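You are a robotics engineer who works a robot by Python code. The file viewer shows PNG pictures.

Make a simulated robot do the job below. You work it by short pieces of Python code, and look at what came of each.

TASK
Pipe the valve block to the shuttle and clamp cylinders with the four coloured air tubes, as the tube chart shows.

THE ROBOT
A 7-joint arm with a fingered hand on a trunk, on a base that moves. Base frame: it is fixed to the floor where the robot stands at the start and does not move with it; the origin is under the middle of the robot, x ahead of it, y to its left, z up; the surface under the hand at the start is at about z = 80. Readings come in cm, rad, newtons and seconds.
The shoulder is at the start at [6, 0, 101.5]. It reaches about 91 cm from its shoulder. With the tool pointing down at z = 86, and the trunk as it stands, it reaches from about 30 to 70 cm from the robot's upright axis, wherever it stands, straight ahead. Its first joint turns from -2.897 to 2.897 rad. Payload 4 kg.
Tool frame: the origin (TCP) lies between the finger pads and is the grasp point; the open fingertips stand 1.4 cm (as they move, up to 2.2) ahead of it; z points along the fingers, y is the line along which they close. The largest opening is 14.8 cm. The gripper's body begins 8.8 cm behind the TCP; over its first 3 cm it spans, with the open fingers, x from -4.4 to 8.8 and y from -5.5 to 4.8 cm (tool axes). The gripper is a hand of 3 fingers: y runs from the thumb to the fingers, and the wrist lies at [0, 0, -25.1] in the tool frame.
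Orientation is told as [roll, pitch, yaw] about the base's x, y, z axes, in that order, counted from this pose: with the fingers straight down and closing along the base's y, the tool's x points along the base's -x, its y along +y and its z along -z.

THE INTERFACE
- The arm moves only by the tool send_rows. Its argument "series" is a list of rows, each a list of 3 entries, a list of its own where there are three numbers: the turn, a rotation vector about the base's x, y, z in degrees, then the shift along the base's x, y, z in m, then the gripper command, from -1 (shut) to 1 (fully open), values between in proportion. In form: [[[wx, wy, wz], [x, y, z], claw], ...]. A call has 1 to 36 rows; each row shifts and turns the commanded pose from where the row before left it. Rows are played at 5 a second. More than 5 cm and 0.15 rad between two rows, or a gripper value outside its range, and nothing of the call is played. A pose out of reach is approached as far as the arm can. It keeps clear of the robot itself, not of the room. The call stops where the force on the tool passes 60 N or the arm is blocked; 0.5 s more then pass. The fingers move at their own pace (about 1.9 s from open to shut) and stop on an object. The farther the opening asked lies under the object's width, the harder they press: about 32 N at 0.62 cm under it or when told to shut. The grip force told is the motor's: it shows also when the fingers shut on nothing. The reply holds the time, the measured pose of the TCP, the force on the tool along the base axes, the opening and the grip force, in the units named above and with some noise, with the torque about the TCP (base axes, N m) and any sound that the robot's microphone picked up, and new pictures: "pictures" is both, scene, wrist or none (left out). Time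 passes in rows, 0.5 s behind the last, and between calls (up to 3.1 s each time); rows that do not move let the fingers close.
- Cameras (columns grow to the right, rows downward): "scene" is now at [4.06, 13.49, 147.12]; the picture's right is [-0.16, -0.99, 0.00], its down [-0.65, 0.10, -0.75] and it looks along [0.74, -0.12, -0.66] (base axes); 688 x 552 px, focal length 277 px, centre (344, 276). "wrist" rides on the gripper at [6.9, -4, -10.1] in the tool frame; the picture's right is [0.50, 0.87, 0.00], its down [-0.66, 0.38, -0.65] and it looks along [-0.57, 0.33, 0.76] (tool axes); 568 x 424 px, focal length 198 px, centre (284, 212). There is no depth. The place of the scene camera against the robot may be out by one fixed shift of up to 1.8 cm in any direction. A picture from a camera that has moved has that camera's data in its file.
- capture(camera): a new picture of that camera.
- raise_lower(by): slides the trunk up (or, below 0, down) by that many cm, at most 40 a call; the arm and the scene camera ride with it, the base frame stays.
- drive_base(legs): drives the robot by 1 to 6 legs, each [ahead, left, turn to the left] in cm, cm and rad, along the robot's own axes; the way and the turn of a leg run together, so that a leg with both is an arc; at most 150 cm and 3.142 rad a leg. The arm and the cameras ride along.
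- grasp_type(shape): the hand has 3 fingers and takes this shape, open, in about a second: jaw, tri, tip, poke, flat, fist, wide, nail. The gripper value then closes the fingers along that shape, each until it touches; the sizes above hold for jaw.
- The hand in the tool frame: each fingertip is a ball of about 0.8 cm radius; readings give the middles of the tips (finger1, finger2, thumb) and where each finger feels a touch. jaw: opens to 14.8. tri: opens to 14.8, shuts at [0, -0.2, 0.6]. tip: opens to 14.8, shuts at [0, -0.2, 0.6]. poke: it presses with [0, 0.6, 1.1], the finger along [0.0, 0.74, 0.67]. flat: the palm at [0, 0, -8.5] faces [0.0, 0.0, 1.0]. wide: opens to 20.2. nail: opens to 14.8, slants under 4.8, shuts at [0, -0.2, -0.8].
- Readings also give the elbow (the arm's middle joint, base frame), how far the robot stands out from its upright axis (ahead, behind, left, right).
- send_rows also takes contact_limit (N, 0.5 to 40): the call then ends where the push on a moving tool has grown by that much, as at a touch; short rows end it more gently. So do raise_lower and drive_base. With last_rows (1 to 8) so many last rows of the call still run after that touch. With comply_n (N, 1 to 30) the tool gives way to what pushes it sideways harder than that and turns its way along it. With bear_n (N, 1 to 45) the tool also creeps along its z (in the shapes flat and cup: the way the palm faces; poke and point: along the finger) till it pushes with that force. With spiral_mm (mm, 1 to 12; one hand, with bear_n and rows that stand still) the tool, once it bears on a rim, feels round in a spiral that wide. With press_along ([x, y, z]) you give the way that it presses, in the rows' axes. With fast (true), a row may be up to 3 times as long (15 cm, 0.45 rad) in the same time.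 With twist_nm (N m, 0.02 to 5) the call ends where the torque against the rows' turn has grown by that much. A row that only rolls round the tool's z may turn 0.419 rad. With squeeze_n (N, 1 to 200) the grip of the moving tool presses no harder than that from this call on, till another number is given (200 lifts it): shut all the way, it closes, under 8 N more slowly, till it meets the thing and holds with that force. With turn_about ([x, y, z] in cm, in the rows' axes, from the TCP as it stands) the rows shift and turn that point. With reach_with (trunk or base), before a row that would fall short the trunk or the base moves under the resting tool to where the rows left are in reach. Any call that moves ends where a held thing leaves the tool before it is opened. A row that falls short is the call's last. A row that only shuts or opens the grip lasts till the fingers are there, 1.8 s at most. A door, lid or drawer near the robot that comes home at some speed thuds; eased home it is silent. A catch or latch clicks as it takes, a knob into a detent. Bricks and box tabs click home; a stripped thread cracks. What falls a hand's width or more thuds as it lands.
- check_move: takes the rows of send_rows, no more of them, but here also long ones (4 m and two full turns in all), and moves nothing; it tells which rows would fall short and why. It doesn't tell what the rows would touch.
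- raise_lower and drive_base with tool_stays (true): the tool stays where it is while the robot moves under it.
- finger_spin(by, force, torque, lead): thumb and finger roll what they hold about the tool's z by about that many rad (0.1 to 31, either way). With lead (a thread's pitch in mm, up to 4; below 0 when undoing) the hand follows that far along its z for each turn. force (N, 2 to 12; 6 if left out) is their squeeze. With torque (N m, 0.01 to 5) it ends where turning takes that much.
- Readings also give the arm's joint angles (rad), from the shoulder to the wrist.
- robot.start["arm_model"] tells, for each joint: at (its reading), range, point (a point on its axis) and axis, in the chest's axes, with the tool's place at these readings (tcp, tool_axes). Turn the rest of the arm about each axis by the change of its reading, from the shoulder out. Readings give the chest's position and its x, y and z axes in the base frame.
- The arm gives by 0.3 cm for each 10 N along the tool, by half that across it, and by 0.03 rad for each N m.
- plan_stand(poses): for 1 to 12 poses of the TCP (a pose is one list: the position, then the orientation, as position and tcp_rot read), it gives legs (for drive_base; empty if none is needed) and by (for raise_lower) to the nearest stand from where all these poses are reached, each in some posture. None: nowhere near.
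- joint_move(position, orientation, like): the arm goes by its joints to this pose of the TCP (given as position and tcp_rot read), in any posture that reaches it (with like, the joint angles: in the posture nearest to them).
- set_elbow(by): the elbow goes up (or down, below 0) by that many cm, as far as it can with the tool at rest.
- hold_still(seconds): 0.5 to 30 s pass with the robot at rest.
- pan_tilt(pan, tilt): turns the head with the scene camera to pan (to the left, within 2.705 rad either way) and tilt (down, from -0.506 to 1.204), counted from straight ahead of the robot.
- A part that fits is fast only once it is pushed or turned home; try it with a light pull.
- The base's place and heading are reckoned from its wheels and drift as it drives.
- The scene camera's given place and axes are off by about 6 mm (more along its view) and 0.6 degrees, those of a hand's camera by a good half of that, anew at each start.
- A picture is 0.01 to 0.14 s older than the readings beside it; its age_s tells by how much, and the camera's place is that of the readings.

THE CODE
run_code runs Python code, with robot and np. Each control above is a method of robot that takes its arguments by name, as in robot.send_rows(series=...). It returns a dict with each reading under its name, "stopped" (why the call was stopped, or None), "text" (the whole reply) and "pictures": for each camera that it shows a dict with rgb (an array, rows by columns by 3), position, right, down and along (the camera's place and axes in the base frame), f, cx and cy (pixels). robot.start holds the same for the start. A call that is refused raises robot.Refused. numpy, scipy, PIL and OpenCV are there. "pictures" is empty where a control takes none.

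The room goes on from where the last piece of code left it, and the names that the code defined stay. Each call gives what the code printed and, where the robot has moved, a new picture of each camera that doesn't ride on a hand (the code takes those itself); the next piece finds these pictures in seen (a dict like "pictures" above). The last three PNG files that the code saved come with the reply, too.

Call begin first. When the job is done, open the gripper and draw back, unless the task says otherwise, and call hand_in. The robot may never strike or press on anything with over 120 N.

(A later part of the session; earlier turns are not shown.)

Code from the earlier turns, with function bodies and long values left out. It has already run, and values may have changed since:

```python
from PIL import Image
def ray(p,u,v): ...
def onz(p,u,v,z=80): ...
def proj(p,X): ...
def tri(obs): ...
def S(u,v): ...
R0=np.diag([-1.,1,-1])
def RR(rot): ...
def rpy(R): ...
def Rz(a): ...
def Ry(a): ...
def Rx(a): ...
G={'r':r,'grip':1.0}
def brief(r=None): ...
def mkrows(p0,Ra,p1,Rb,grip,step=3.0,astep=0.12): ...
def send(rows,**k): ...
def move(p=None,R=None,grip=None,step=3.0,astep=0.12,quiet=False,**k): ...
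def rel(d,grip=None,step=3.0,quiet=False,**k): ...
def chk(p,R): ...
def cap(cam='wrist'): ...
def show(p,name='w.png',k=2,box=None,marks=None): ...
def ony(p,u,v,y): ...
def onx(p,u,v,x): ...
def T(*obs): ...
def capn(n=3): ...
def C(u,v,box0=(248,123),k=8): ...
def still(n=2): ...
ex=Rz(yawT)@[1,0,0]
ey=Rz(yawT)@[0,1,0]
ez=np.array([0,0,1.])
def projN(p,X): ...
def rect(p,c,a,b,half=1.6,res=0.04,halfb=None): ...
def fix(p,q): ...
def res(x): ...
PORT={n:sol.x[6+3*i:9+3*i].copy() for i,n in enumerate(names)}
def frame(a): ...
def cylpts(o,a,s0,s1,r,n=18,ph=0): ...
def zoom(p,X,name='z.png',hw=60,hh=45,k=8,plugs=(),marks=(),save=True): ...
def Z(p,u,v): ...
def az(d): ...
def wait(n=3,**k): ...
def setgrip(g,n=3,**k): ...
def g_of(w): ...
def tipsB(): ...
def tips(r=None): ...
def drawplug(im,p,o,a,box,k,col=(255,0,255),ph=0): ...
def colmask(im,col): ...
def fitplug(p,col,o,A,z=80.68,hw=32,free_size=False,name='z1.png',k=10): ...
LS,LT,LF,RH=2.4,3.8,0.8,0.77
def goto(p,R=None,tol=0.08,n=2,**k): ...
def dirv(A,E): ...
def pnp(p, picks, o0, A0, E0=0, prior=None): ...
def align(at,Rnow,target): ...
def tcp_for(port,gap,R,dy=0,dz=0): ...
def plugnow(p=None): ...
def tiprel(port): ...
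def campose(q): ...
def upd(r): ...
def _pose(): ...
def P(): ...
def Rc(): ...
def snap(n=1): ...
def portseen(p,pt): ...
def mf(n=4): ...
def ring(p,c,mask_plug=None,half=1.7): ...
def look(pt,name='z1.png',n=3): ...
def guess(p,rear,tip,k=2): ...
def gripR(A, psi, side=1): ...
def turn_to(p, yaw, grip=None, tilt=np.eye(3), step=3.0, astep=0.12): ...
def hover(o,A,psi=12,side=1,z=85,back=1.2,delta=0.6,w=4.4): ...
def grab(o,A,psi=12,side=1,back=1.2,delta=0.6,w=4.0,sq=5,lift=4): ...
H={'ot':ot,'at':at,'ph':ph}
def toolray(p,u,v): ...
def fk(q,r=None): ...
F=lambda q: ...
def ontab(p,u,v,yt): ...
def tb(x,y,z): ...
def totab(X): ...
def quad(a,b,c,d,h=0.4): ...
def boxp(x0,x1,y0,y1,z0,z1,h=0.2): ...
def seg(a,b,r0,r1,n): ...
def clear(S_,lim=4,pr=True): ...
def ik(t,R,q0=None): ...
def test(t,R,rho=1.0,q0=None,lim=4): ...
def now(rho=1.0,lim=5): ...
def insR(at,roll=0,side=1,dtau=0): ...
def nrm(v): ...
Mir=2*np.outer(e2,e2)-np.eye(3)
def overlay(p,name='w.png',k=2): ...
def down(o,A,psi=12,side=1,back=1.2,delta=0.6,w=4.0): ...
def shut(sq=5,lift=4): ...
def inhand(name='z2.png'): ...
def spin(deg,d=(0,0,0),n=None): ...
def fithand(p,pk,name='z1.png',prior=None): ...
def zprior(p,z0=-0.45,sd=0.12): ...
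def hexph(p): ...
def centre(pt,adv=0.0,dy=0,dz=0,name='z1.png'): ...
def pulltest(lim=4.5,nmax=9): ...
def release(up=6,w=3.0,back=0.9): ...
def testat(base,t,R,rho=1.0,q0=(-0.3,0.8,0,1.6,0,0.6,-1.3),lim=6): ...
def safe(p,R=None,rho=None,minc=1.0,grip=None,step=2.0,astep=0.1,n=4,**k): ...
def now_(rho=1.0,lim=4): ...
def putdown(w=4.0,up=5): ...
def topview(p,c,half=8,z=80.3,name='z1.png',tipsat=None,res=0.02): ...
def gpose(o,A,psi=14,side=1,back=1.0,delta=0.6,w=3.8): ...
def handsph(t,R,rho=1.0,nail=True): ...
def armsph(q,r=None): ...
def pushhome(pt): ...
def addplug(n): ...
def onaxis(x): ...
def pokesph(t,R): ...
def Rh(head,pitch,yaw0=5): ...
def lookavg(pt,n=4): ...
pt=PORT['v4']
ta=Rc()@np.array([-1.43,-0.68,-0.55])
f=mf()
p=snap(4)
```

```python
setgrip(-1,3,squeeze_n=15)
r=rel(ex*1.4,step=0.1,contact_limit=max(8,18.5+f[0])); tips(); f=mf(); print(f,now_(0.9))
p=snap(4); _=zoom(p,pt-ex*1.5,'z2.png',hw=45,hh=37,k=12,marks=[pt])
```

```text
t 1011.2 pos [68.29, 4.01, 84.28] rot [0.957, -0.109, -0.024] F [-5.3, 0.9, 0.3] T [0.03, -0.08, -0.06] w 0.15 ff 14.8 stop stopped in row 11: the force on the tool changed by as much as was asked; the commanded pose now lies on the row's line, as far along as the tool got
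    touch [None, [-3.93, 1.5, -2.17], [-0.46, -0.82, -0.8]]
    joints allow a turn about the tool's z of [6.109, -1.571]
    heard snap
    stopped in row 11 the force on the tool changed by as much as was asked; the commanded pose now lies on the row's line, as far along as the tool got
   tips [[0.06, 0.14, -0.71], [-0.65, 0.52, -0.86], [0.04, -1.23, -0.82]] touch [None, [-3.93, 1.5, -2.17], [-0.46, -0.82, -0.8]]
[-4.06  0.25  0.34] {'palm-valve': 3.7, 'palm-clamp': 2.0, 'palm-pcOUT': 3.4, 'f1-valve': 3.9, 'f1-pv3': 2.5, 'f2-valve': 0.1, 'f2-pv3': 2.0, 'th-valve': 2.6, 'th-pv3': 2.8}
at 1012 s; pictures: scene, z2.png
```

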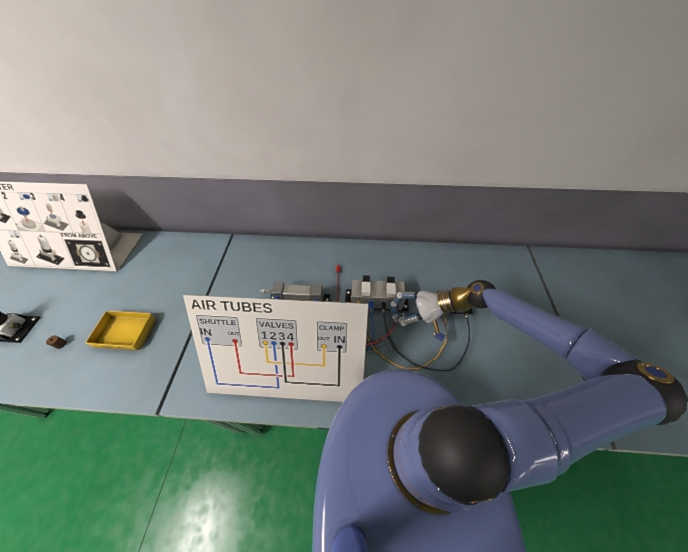

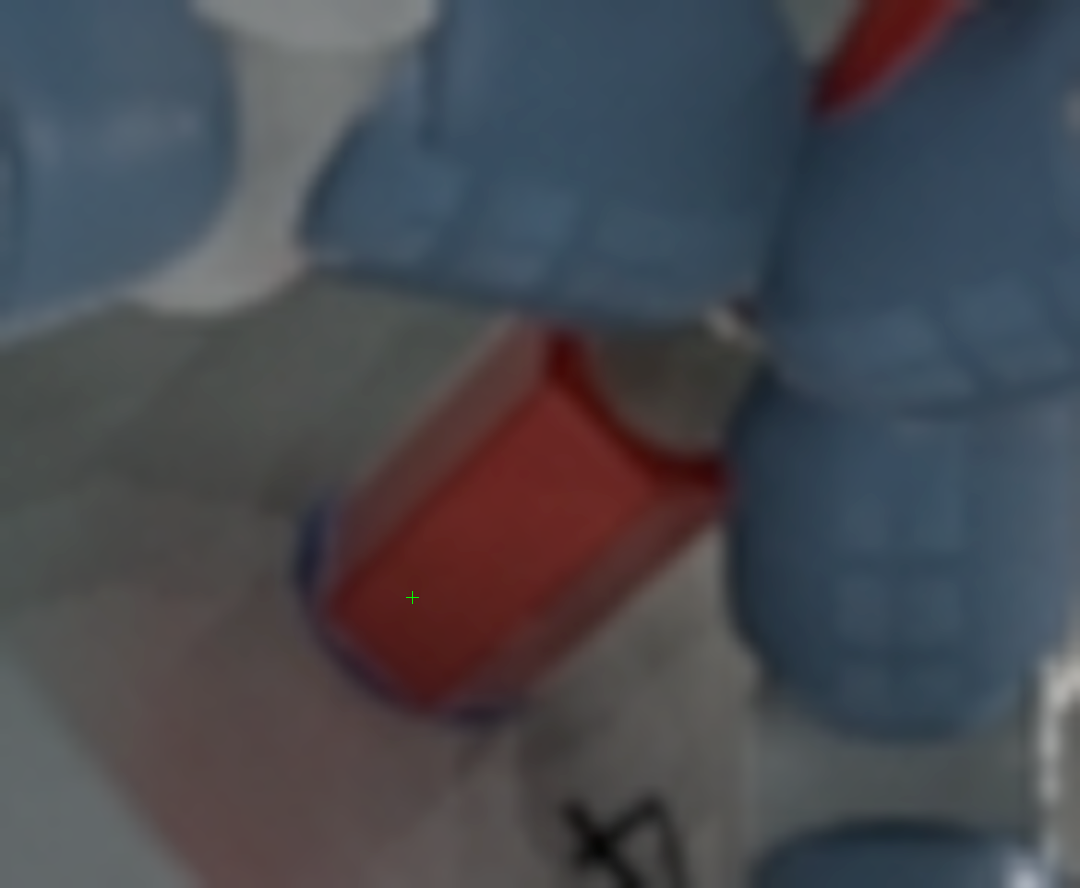

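```python
def pull2(pt,lim=5.0,nmax=9):
    ims=[]; F=[]
    def pic():
        p=snap(3); im,_=rect(p,pt,-ey,-ez,half=1.6,res=0.01); ims.append(np.clip(im.astype(float)*110/np.median(im),0,255).astype(np.uint8))
    pic()
    for i in range(nmax):
        r=rel(-ex*0.1,quiet=True); h=r.get('heard'); f=mf(3); F.append(f[0]); print(f,h or '',G['r'].get('heard') or '',end=' | ')
        if f[0]>1.5: pic()
        if f[0]>lim: break
        if len(F)>2 and F[-1]>2.5 and F[-1]-F[-3]<0.8: print('plateau'); break
    print(); Image.fromarray(np.hstack([ims[0]]+ims[1:][-4:])).save('z1.png'); return F
F=pull2(pt)
```

```text
[-3.93  0.27  0.31]   | [-0.58  0.19  0.37]   | [2.01 0.42 0.12]   | [ 4.04  0.22 -0.06]   | [5.36 0.63 0.34]   |
at 1018 s; pictures: scene, z1.png
```

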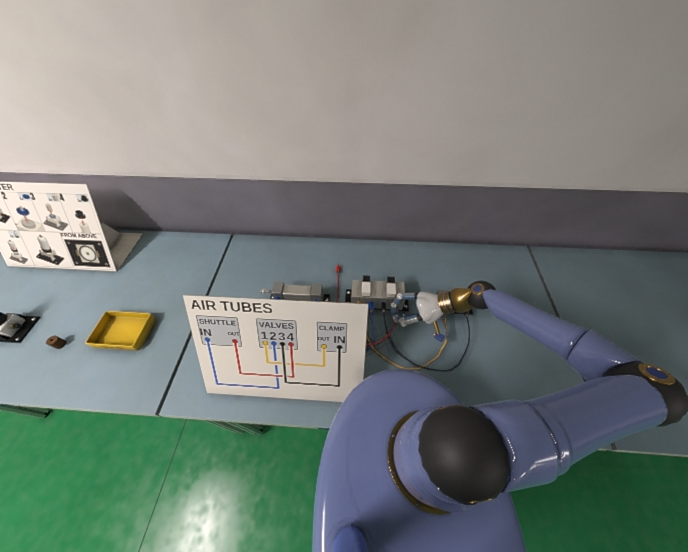

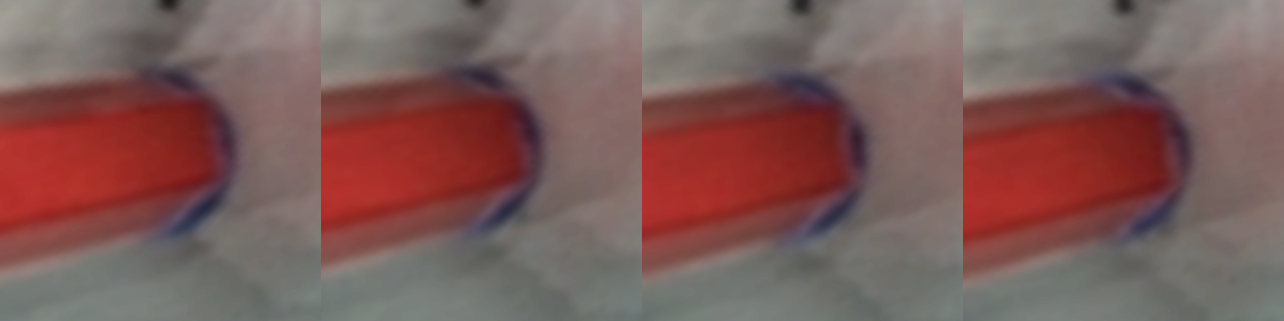

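```python
def finish(pt):
    r=rel(ex*0.9,step=0.1,contact_limit=11); print(mf()); tips()
    p=snap(3); im,_=rect(p,pt,-ey,-ez,half=1.6,res=0.01); i0=np.clip(im.astype(float)*110/np.median(im),0,255).astype(np.uint8)
    for i in range(4):
        f=mf(3)
        if f[0]>-1.2: break
        rel(-ex*0.1,quiet=True)
    print(f); return i0
i0=finish(pt)
setgrip(g_of(1.5),3); print(mf())
rel(-ex*0.9,step=0.5,quiet=True,contact_limit=4); setgrip(g_of(3.0),4); tips()
p=snap(3); im,_=rect(p,pt,-ey,-ez,half=1.6,res=0.01); Image.fromarray(np.hstack([i0,np.clip(im.astype(float)*110/np.median(im),0,255).astype(np.uint8)])).save('z1.png'); show(p,'z2.png')
print(test(P()-Rc()[:,2]*6,Rc(),2.3))
```

```text
t 1020.3 pos [68.12, 4.11, 84.15] rot [0.958, -0.11, -0.021] F [-4.3, 0.5, 0.4] T [-0.01, -0.06, -0.01] w 0.02 ff 15.2 stop stopped in row 8: the force on the tool changed by as much as was asked; the commanded pose now lies on the row's line, as far along as the tool got
    touch [None, None, [-0.45, -0.79, -0.85]]
    joints allow a turn about the tool's z of [6.109, -1.571]
    stopped in row 8 the force on the tool changed by as much as was asked; the commanded pose now lies on the row's line, as far along as the tool got
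[-3.52  0.42  0.31]
   tips [[-0.11, 0.14, -0.89], [-0.62, 0.51, -0.9], [-0.01, -1.22, -0.75]] touch [None, None, [-0.51, -0.78, -0.88]]
[-0.98  0.14  0.3 ]
[-5.77 -0.04  1.2 ]
   tips [[2.0, 1.23, -0.8], [-1.97, 1.12, -0.81], [0.04, -2.3, -0.85]] touch None
ik err 0.00 [ 1.52  1.59  1.19  1.93 -0.67  0.95 -1.71] elbow [ 35.72 -30.47 113.41] clear {'f2-valve': 3.1, 'th-clamp': 3.5, 'th-pcOUT': 2.7}
{'f2-valve': 3.1, 'th-clamp': 3.5, 'th-pcOUT': 2.7}
at 1028 s; pictures: scene, z1.png, z2.png
```

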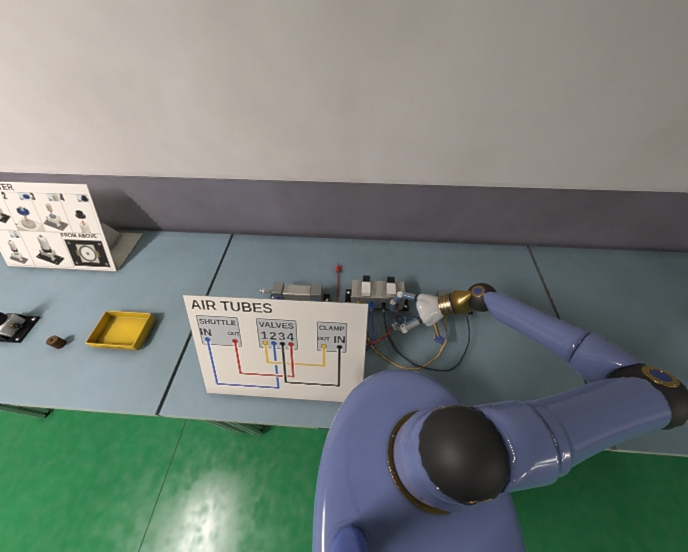

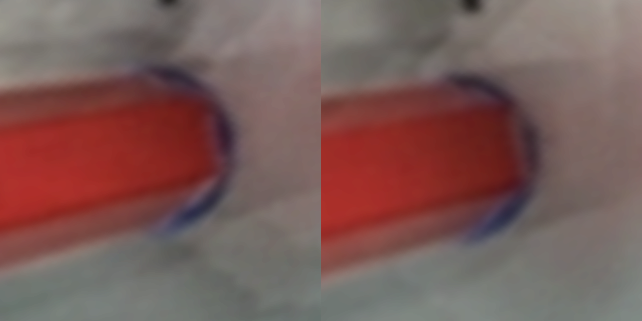

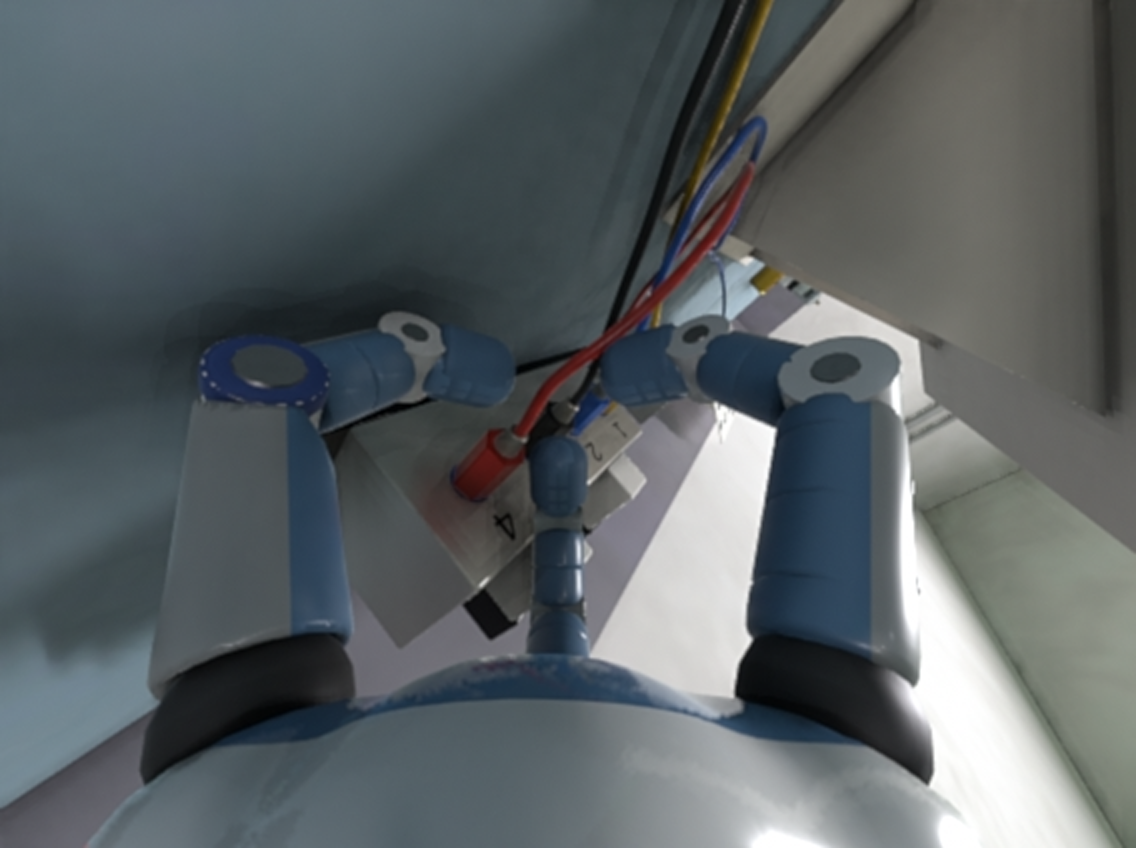

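```python
addplug('v4')
r=rel(-Rc()[:,2]*4+ez*1.0,step=0.5,quiet=True,contact_limit=3); now(2.3)
p=snap(2); show(p,'z3.png')
if not r['stopped']:
    safe(P()+[0,-1,6],Rx(35)@Rz(0)@R0,step=1.5,astep=0.08)
    safe([70,0,98],Rz(-5)@R0,step=2.5); G['yaw']=-5
    safe(tb(84,20,97),Rz(-45)@R0,step=2.5,grip=g_of(7),rho=4.3); G['yaw']=-45
    safe(tb(86,26,91),Rz(-80)@R0,step=2.5,grip=g_of(7),rho=4.3); G['yaw']=-80
    wait(2); p=snap(3); show(p,'z2.png'); topview(p,tb(86,26.5,80),half=9,res=0.025,z=80.6)
```

```text
clear {'palm-clamp': 4.1, 'f1-pv4': 4.7, 'f2-valve': 2.4, 'f2-pv4': 4.0, 'th-valve': 4.1, 'th-clamp': 3.8, 'th-pcOUT': 3.8, 'th-pv4': 3.7}
at [66.83 -0.14 93.49] path {'f2-valve': 2.6, 'th-clamp': 4.0} | now {} elbow [39.95, -27.33, 126.79] 
at [70.26  0.06 98.09] path {} | now {} elbow [46.22, -14.16, 140.35] 
at [85.05 13.92 96.76] path {} | now {} elbow [59.49, -2.58, 132.95] 
at [87.56 19.89 90.96] path {} | now {} elbow [62.36, 3.35, 128.41]
at 1038 s; pictures: scene, z3.png, z2.png, z1.png
```

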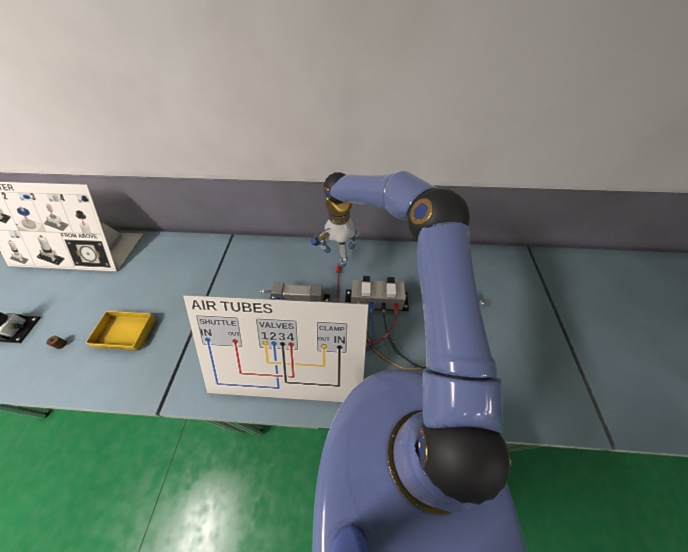

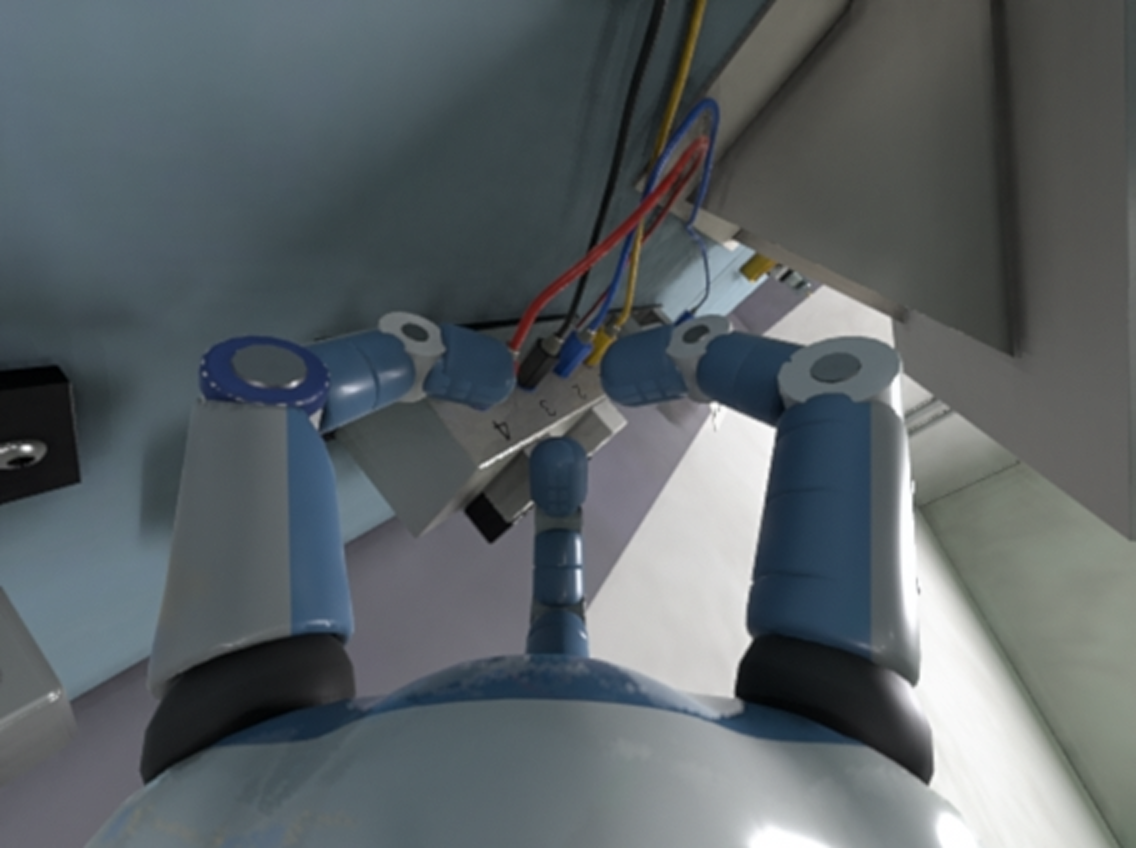

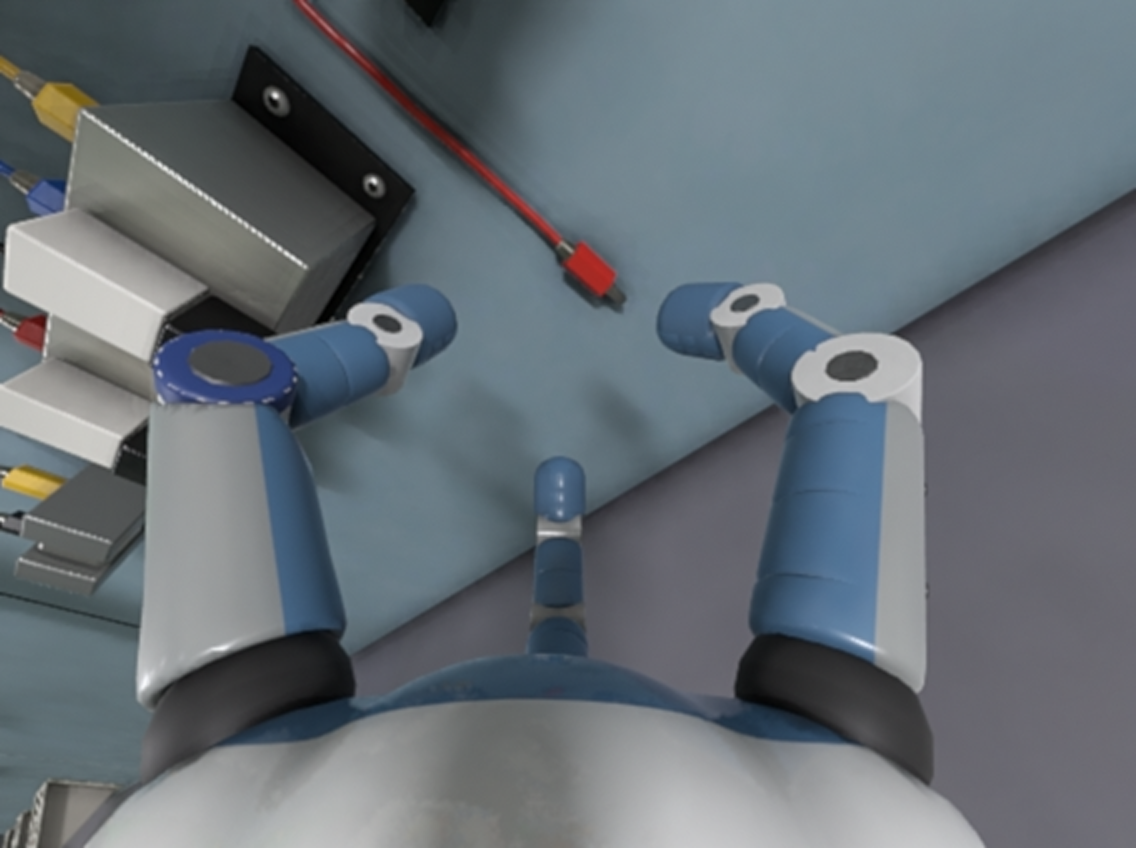

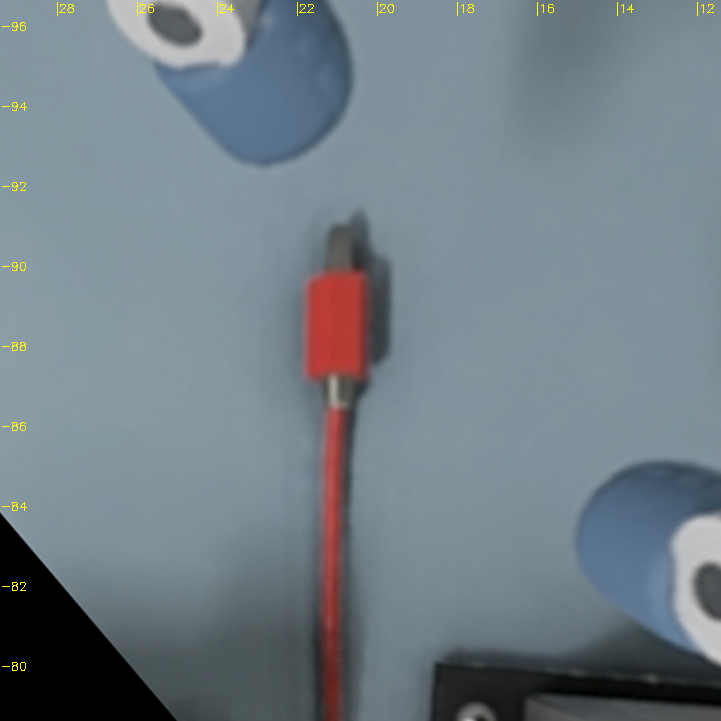

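```python
pt=PORT['sOUT']; H0=dict(H)
for side in (-1,1):
  for tau in (3,7,11):
    M_=np.eye(3) if side==1 else Mir
    at=np.array([-0.99,-0.11,0]); at/=np.linalg.norm(at); at=at*np.cos(np.radians(tau))+ez*np.sin(np.radians(tau))
    H.update(ot=M_@np.array([-1.45,-0.7,-0.42]),at=M_@at)
    for roll in (-15,0,15,30):
        Ri=insR(H['at'],roll,side,0); out=[]
        for gap in (1.0,-1.5):
            t_=tcp_for(pt,gap,Ri); q,e=ik(t_,Ri); c=clear({**handsph(t_,Ri,0.9),**armsph(q)},2.5,pr=False); out.append(c)
        print(side,tau,roll,'%.2f'%e,out)
H.update(H0)
```

```text
-1 3 -15 0.01 [{'palm-chart': 2.1, 'f2-shuttle': 2.0, 'fore-chart': 2.1}, {'f2-shuttle': 0.0}]
-1 3 0 0.01 [{'palm-chart': 2.0, 'f2-shuttle': 2.2, 'fore-chart': 2.3}, {'f2-shuttle': 0.5}]
-1 3 15 0.02 [{'palm-chart': 2.0, 'th-chart': 1.9, 'fore-chart': 2.0}, {'f2-shuttle': 0.8}]
-1 3 30 0.02 [{'palm-chart': 2.1, 'th-chart': 1.1, 'fore-chart': 1.8}, {'f2-shuttle': 0.8}]
-1 7 -15 0.01 [{'palm-chart': 0.3, 'f2-shuttle': 2.3, 'fore-chart': 0.3}, {'f2-shuttle': 0.1}]
-1 7 0 0.02 [{'palm-chart': 0.5, 'f2-shuttle': 2.4, 'fore-chart': 0.6}, {'f2-shuttle': 0.6}]
-1 7 15 0.02 [{'palm-chart': 0.3, 'th-chart': 1.8, 'fore-chart': 0.3}, {'f2-shuttle': 0.8}]
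-1 7 30 0.02 [{'palm-chart': 0.6, 'th-chart': 0.8, 'fore-chart': 0.2}, {'f2-shuttle': 0.8}]
-1 11 -15 0.01 [{'palm-chart': -1.4, 'fore-chart': -1.4}, {'palm-chart': 1.1, 'f2-shuttle': 0.3, 'fore-chart': 1.1}]
-1 11 0 0.02 [{'palm-chart': -1.1, 'th-chart': 2.5, 'fore-chart': -1.1}, {'palm-chart': 1.2, 'f2-shuttle': 0.7, 'fore-chart': 1.2}]
-1 11 15 0.03 [{'palm-chart': -1.4, 'th-chart': 1.7, 'fore-chart': -1.4}, {'palm-chart': 1.0, 'f2-shuttle': 0.9, 'fore-chart': 1.1}]
-1 11 30 0.02 [{'palm-chart': -0.7, 'cam-chart': 2.3, 'th-chart': 0.5, 'fore-chart': -1.5}, {'palm-chart': 1.5, 'f2-shuttle': 0.9, 'fore-chart': 0.9}]
1 3 -15 0.00 [{'palm-chart': 2.0, 'cam-chart': 2.0, 'f2-shuttle': 1.9, 'fore-chart': 2.0}, {'f2-shuttle': -0.2}]
1 3 0 0.01 [{'palm-chart': 2.0, 'cam-chart': -0.7, 'f2-shuttle': 2.2, 'fore-chart': 2.2}, {'cam-chart': 1.1, 'f2-shuttle': 0.3}]
1 3 15 0.01 [{'palm-chart': 2.1, 'cam-chart': -1.9, 'f2-shuttle': 2.0, 'fore-chart': 2.1}, {'cam-chart': 0.4, 'f2-shuttle': 0.0}]
1 3 30 0.01 [{'palm-chart': 2.0, 'cam-chart': -0.1, 'f2-shuttle': 2.2, 'fore-chart': 1.8}, {'cam-chart': 0.7, 'f2-shuttle': -0.0}]
1 7 -15 0.00 [{'palm-chart': 0.3, 'cam-chart': 1.7, 'f2-shuttle': 2.2, 'fore-chart': 0.3}, {'cam-chart': 2.4, 'f2-shuttle': 0.0}]
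1 7 0 0.01 [{'palm-chart': 0.5, 'cam-chart': -0.9, 'f2-shuttle': 2.4, 'fore-chart': 0.6}, {'cam-chart': 0.4, 'f2-shuttle': 0.5}]
1 7 15 0.01 [{'palm-chart': 0.3, 'cam-chart': -2.2, 'f2-shuttle': 2.3, 'fore-chart': 0.4}, {'cam-chart': -0.5, 'f2-shuttle': 0.1}]
1 7 30 0.03 [{'palm-chart': 0.4, 'cam-chart': -0.4, 'f2-shuttle': 2.4, 'fore-chart': 0.1}, {'cam-chart': -0.0, 'f2-shuttle': 0.2}]
1 11 -15 0.00 [{'palm-chart': -1.4, 'cam-chart': 1.6, 'fore-chart': -1.4}, {'palm-chart': 1.0, 'cam-chart': 1.9, 'f2-shuttle': 0.3, 'fore-chart': 1.1}]
1 11 0 0.01 [{'palm-chart': -1.1, 'cam-chart': -0.9, 'fore-chart': -1.1}, {'palm-chart': 1.2, 'cam-chart': -0.3, 'f2-shuttle': 0.7, 'fore-chart': 1.2}]
1 11 15 0.02 [{'palm-chart': -1.4, 'cam-chart': -2.1, 'fore-chart': -1.4}, {'palm-chart': 1.1, 'cam-chart': -1.2, 'f2-shuttle': 0.3, 'fore-chart': 1.1}]
1 11 30 0.03 [{'palm-chart': -1.0, 'cam-chart': -0.8, 'fore-chart': -1.6}, {'palm-chart': 1.3, 'cam-chart': -0.7, 'f2-shuttle': 0.3, 'fore-chart': 0.8}]
at 1038 s; pictures: none, as the robot has not moved
```

```python
ob=np.array([87.3,21.0,80.68]); Ab=-1
hover(ob,Ab,12,-1,z=86,w=6); now(3.8)
p=snap(3); ob,Ab=fitplug(p,'r',ob,Ab,name='z2.png')
g_=gpose(ob,Ab,psi=12,side=-1,back=1.1,delta=0.72,w=3.6)
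topview(p,ob,half=7,z=80.5,tipsat=g_); t_=g_[0].copy(); t_[2]=80; test(t_,g_[1],2.6)
```

```text
clear {'th-valve': 2.7}
plug rear [87.25 21.13 80.68] az -0.8 roll 0.02 [] cost 27.6
ik err 0.00 [ 0.02  1.27  0.63  1.19 -0.79  0.92  0.53] elbow [ 64.12   4.18 122.69] clear {'cam-shuttle': 2.6, 'th-valve': 2.3}
at 1040 s; pictures: scene, z2.png, z1.png
```

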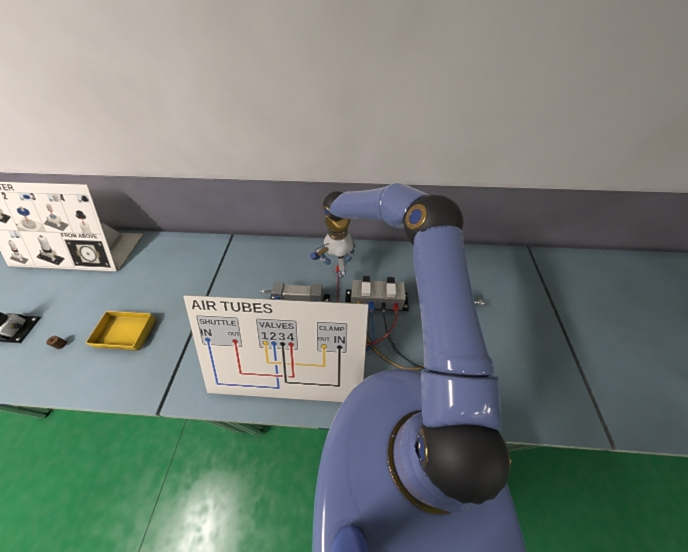

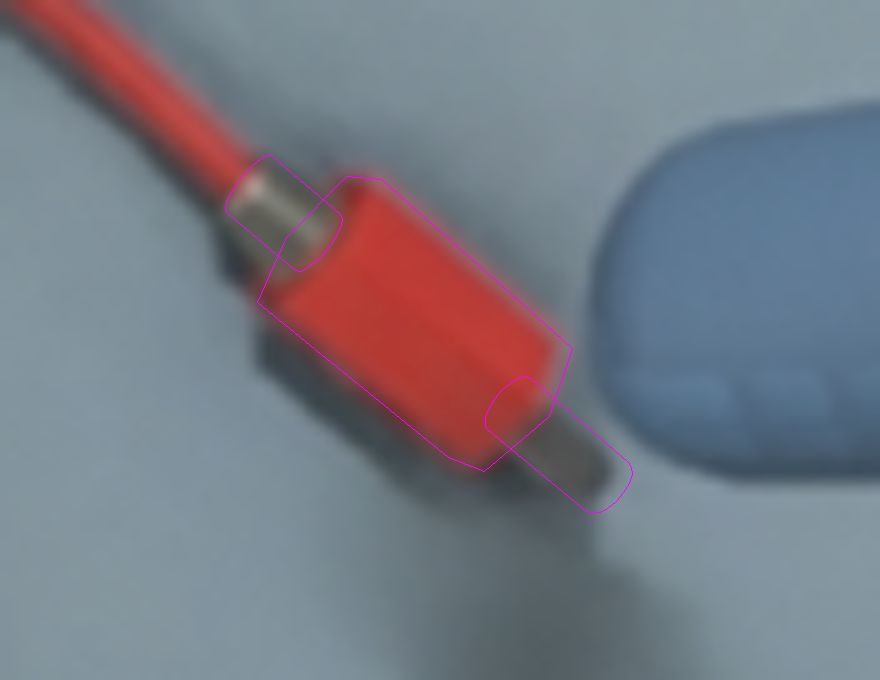

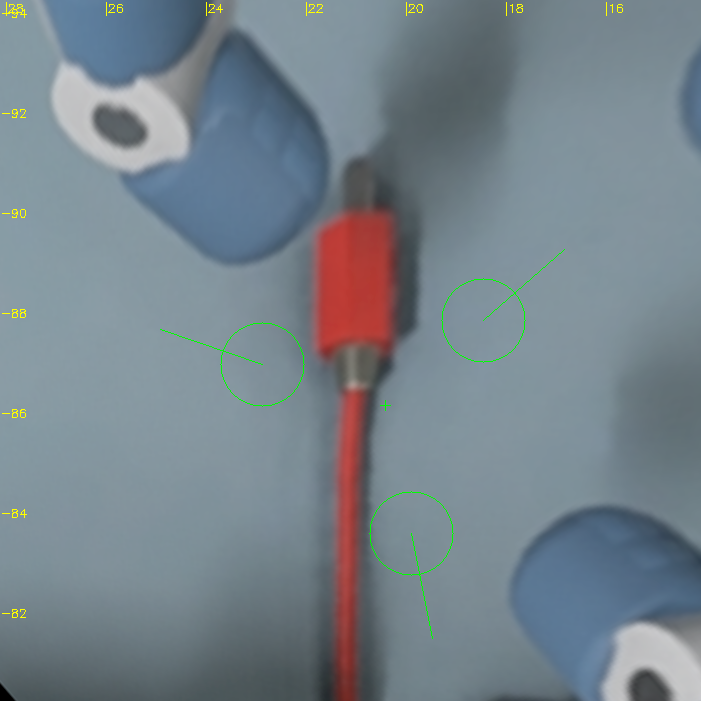

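```python
p=down(ob,Ab,psi=12,side=-1,back=1.15,delta=0.68,w=3.6); Image.fromarray(G['i1']).save('z3.png')
p=shut(lift=4)
setgrip(-1,4,squeeze_n=9); wait(3); brief(); tips(); p=inhand()
```

```text
t 1045.8 pos [86.05, 20.61, 79.94] rot [0.004, 0.006, -1.375] F [0.3, 0.2, 0.2] T [0.01, 0.04, -0.02] w 3.58 ff 0.1 stop stopped in row 15: the force on the tool changed by as much as was asked; the commanded pose now lies on the row's line, as far along as the tool got
    touch [None, None, [0.01, -2.57, 0.01]]
    joints allow a turn about the tool's z of [3.316, -3.665]
    stopped in row 15 the force on the tool changed by as much as was asked; the commanded pose now lies on the row's line, as far along as the tool got
down at [86.17 20.66 79.9 ]
t 1049.2 pos [85.94, 20.55, 79.91] rot [0.004, 0.006, -1.375] F [0.5, 0.4, 1.9] T [0.04, -0.04, -0.02] w 0.13 ff 3.2 stop None
    mean force [0.06, 0.14, 1.64]
    touch [[0.99, 0.81, -0.32], None, None]
    joints allow a turn about the tool's z of [3.316, -3.665]
   tips [[1.21, 0.83, -0.89], [-0.99, 0.61, -0.89], [-0.01, -0.18, -0.82]] touch [[0.99, 0.81, -0.32], None, None]
t 1051.3 pos [86.13, 20.67, 83.92] rot [0.004, 0.006, -1.375] F [-0.2, 0.4, -0.3] T [0.01, 0.0, 0.0] w 0.04 ff 5.0 stop None
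    mean force [-0.05, -0.21, -0.51]
    joints allow a turn about the tool's z of [3.316, -3.665]
   tips [[1.19, 0.73, -0.79], [-0.99, 0.61, -0.89], [-0.01, -0.18, -0.82]] touch None
t 1052.9 pos [86.13, 20.68, 83.92] rot [0.004, 0.006, -1.375] F [-0.2, 0.3, 0.6] T [0.0, -0.04, -0.02] w 0.0 ff 9.1 stop None
    mean force [0.04, -0.09, -0.06]
    touch [[0.39, 1.0, -0.81], None, None]
    joints allow a turn about the tool's z of [3.316, -3.665]
   tips [[1.07, 0.87, -0.95], [-0.87, 0.42, -1.06], [0.08, -0.08, -0.9]] touch [[0.39, 1.0, -0.81], None, None]
at 1053 s; pictures: scene, z3.png, z1.png, z2.png
```

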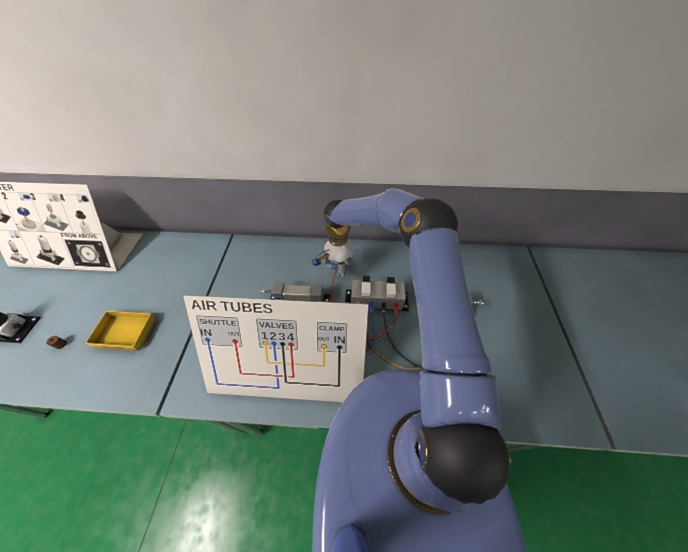

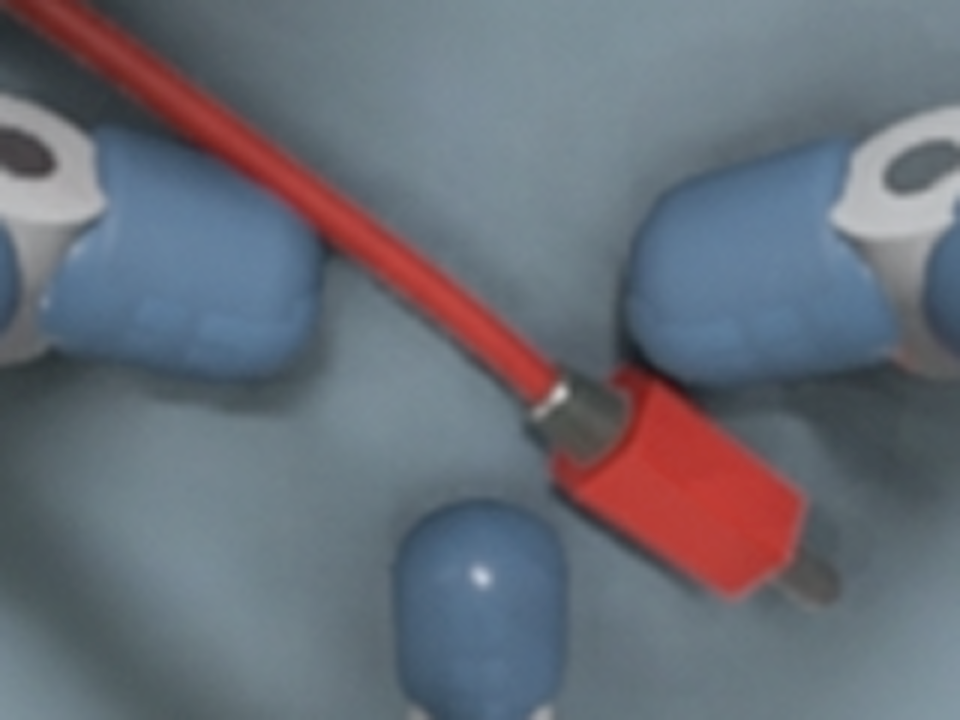

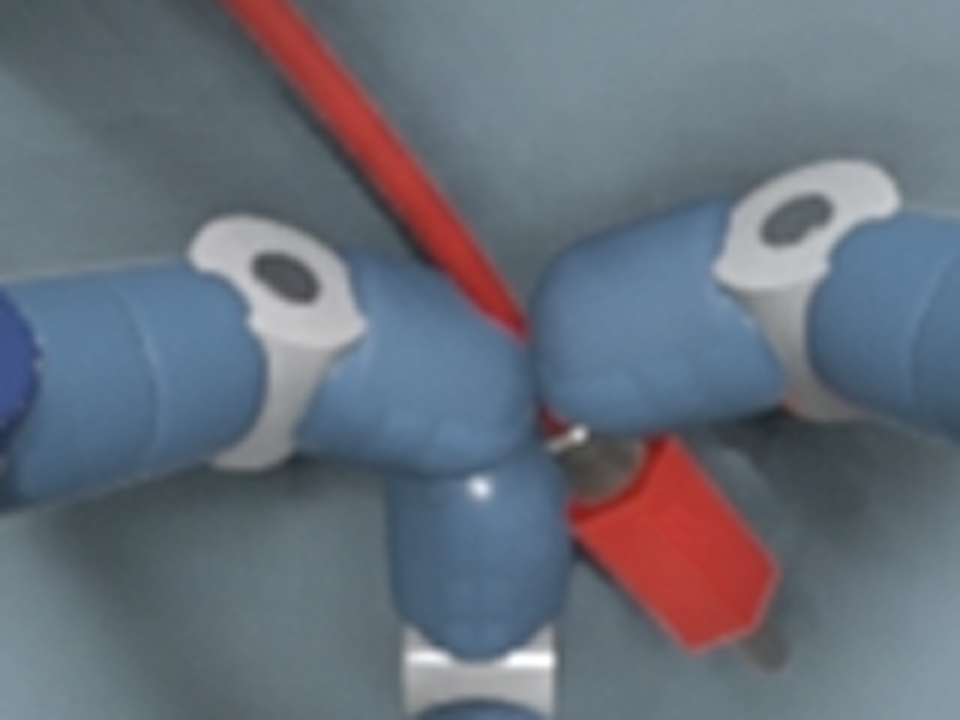

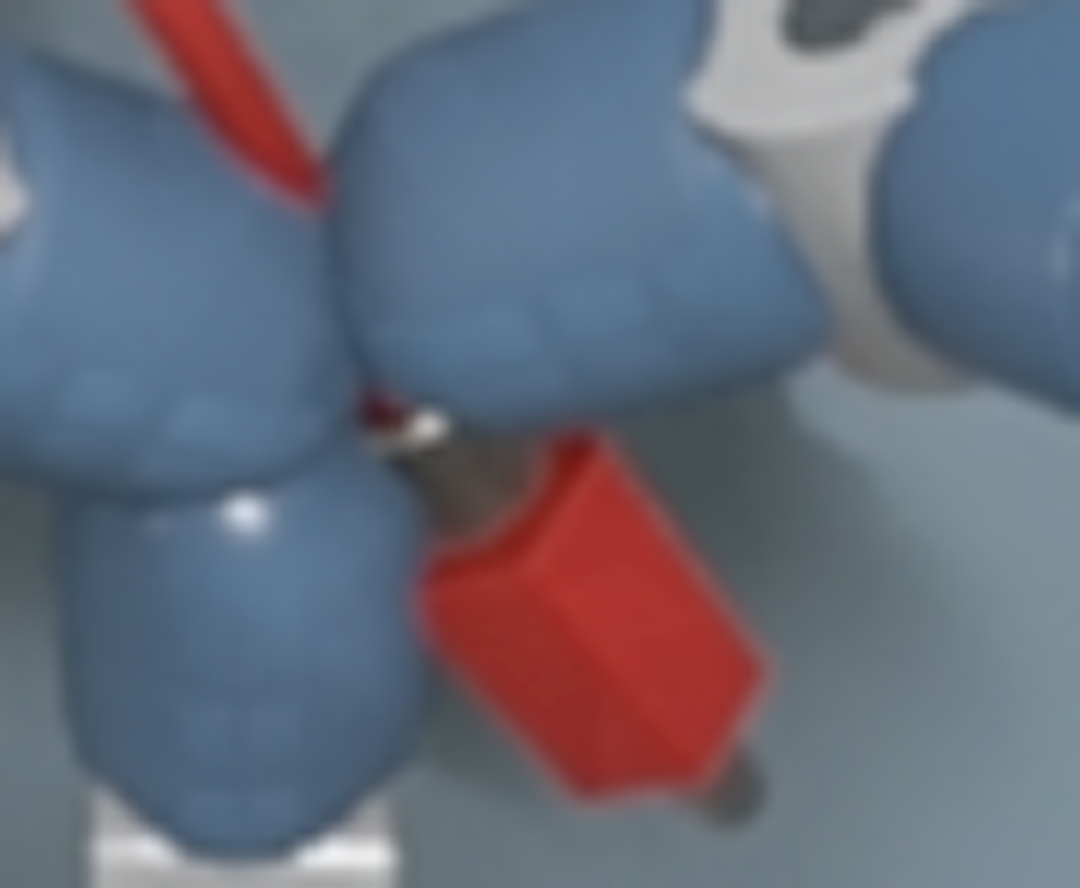

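```python
fithand(p,[(LS,0,778,675),(LS,1,708,787),(LS,2,585,806),(0,0,602,428),(0,1,535,570),(0,2,415,600)],name='z1.png',prior=zprior(p,-0.42))
for roll in (0,8,15):
  for dt in (0,-3):
    Ri=insR(H['at'],roll,-1,dt); out=[]
    for gap in (1.0,0,-1.5):
        t_=tcp_for(pt,gap,Ri); q,e=ik(t_,Ri); out.append(clear({**handsph(t_,Ri,0.9),**armsph(q)},2.5,pr=False))
    print(roll,dt,out)
```

```text
rear [87.62 20.66 84.29] az -19.2 el -7.4 rms 0.54 sd [0.08 0.06 0.1  0.56 0.74]
 in tool: rear [-0.29  1.57 -0.49] axis [-0.5   0.85  0.13] tip [-2.18  4.77 -0.  ]
 angle from finger2 29.5 tau 7.4 rear ahead 1.42
0 0 [{'palm-chart': 0.4, 'f2-shuttle': 1.9, 'th-chart': 2.1, 'fore-chart': 0.4}, {'palm-chart': 1.3, 'f2-shuttle': 1.1, 'fore-chart': 1.3}, {'f2-shuttle': 0.1}]
0 -3 [{'palm-chart': 1.5, 'f2-shuttle': 1.8, 'th-chart': 2.2, 'fore-chart': 1.7}, {'f2-shuttle': 1.0}, {'f2-shuttle': 0.1}]
8 0 [{'palm-chart': 0.3, 'f2-shuttle': 2.0, 'th-chart': 1.7, 'fore-chart': 0.3}, {'palm-chart': 1.2, 'f2-shuttle': 1.3, 'th-chart': 2.3, 'fore-chart': 1.3}, {'f2-shuttle': 0.3}]
8 -3 [{'palm-chart': 1.5, 'f2-shuttle': 1.9, 'th-chart': 1.8, 'fore-chart': 1.6}, {'f2-shuttle': 1.2, 'th-chart': 2.4}, {'f2-shuttle': 0.3}]
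15 0 [{'palm-chart': 0.1, 'cam-chart': 2.5, 'f2-shuttle': 2.2, 'th-chart': 1.5, 'fore-chart': 0.2}, {'palm-chart': 1.1, 'f2-shuttle': 1.5, 'th-chart': 2.0, 'fore-chart': 1.1}, {'f2-shuttle': 0.4}]
15 -3 [{'palm-chart': 1.4, 'f2-shuttle': 2.1, 'th-chart': 1.5, 'fore-chart': 1.5}, {'palm-chart': 2.4, 'f2-shuttle': 1.5, 'th-chart': 2.1, 'fore-chart': 2.5}, {'f2-shuttle': 0.4}]
at 1053 s; pictures: z1.png
```

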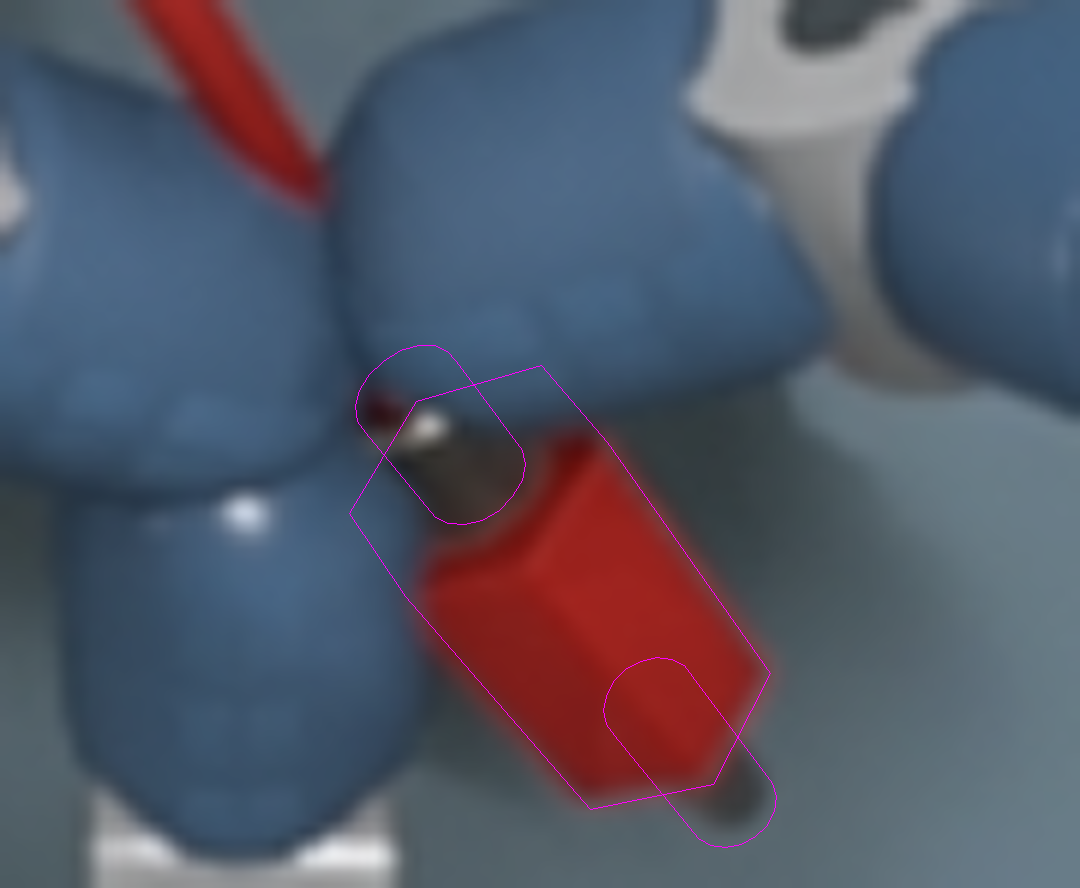

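```python
Ri=insR(H['at'],12,-1,-4)
Rv=insR(H['at'],0,-1,-5)
safe(tb(83,28,95),Rv,rho=0.9,step=1.3,astep=0.07)
safe(tb(77,30,103),Rv,rho=0.9,step=1.3,astep=0.07)
p=snap(2); show(p,'z3.png')
safe(tb(72.5,32.5,99),Rv,rho=0.9,step=1.0,astep=0.07)
safe(tb(71,33,93),Ri,rho=0.9,step=1.0,astep=0.07)
wait(3); tips(); print(mf()); s=cap('scene'); show(s,'z1.png',k=4,box=(240,190,480,380)); p=snap(2); show(p,'z2.png')
```

```text
at [84.78 22.12 94.78] path {'th-valve': 3.2} | now {} elbow [60.45, 3.29, 132.33] 
at [ 79.06  24.45 103.17] path {} | now {} elbow [55.64, 2.92, 138.75] 
at [74.58 27.56 99.04] path {} | now {} elbow [55.43, 4.67, 138.64] 
at [72.99 27.81 92.84] path {'cam-chart': 2.7} | now {'cam-chart': 2.8} elbow [56.55, 1.59, 137.44] 
   tips [[1.04, 0.81, -0.81], [-0.9, 0.62, -0.82], [0.0, -0.12, -0.76]] touch None
[ 0.28 -0.05 -0.2 ]
at 1072 s; pictures: scene, z3.png, z1.png, z2.png
```

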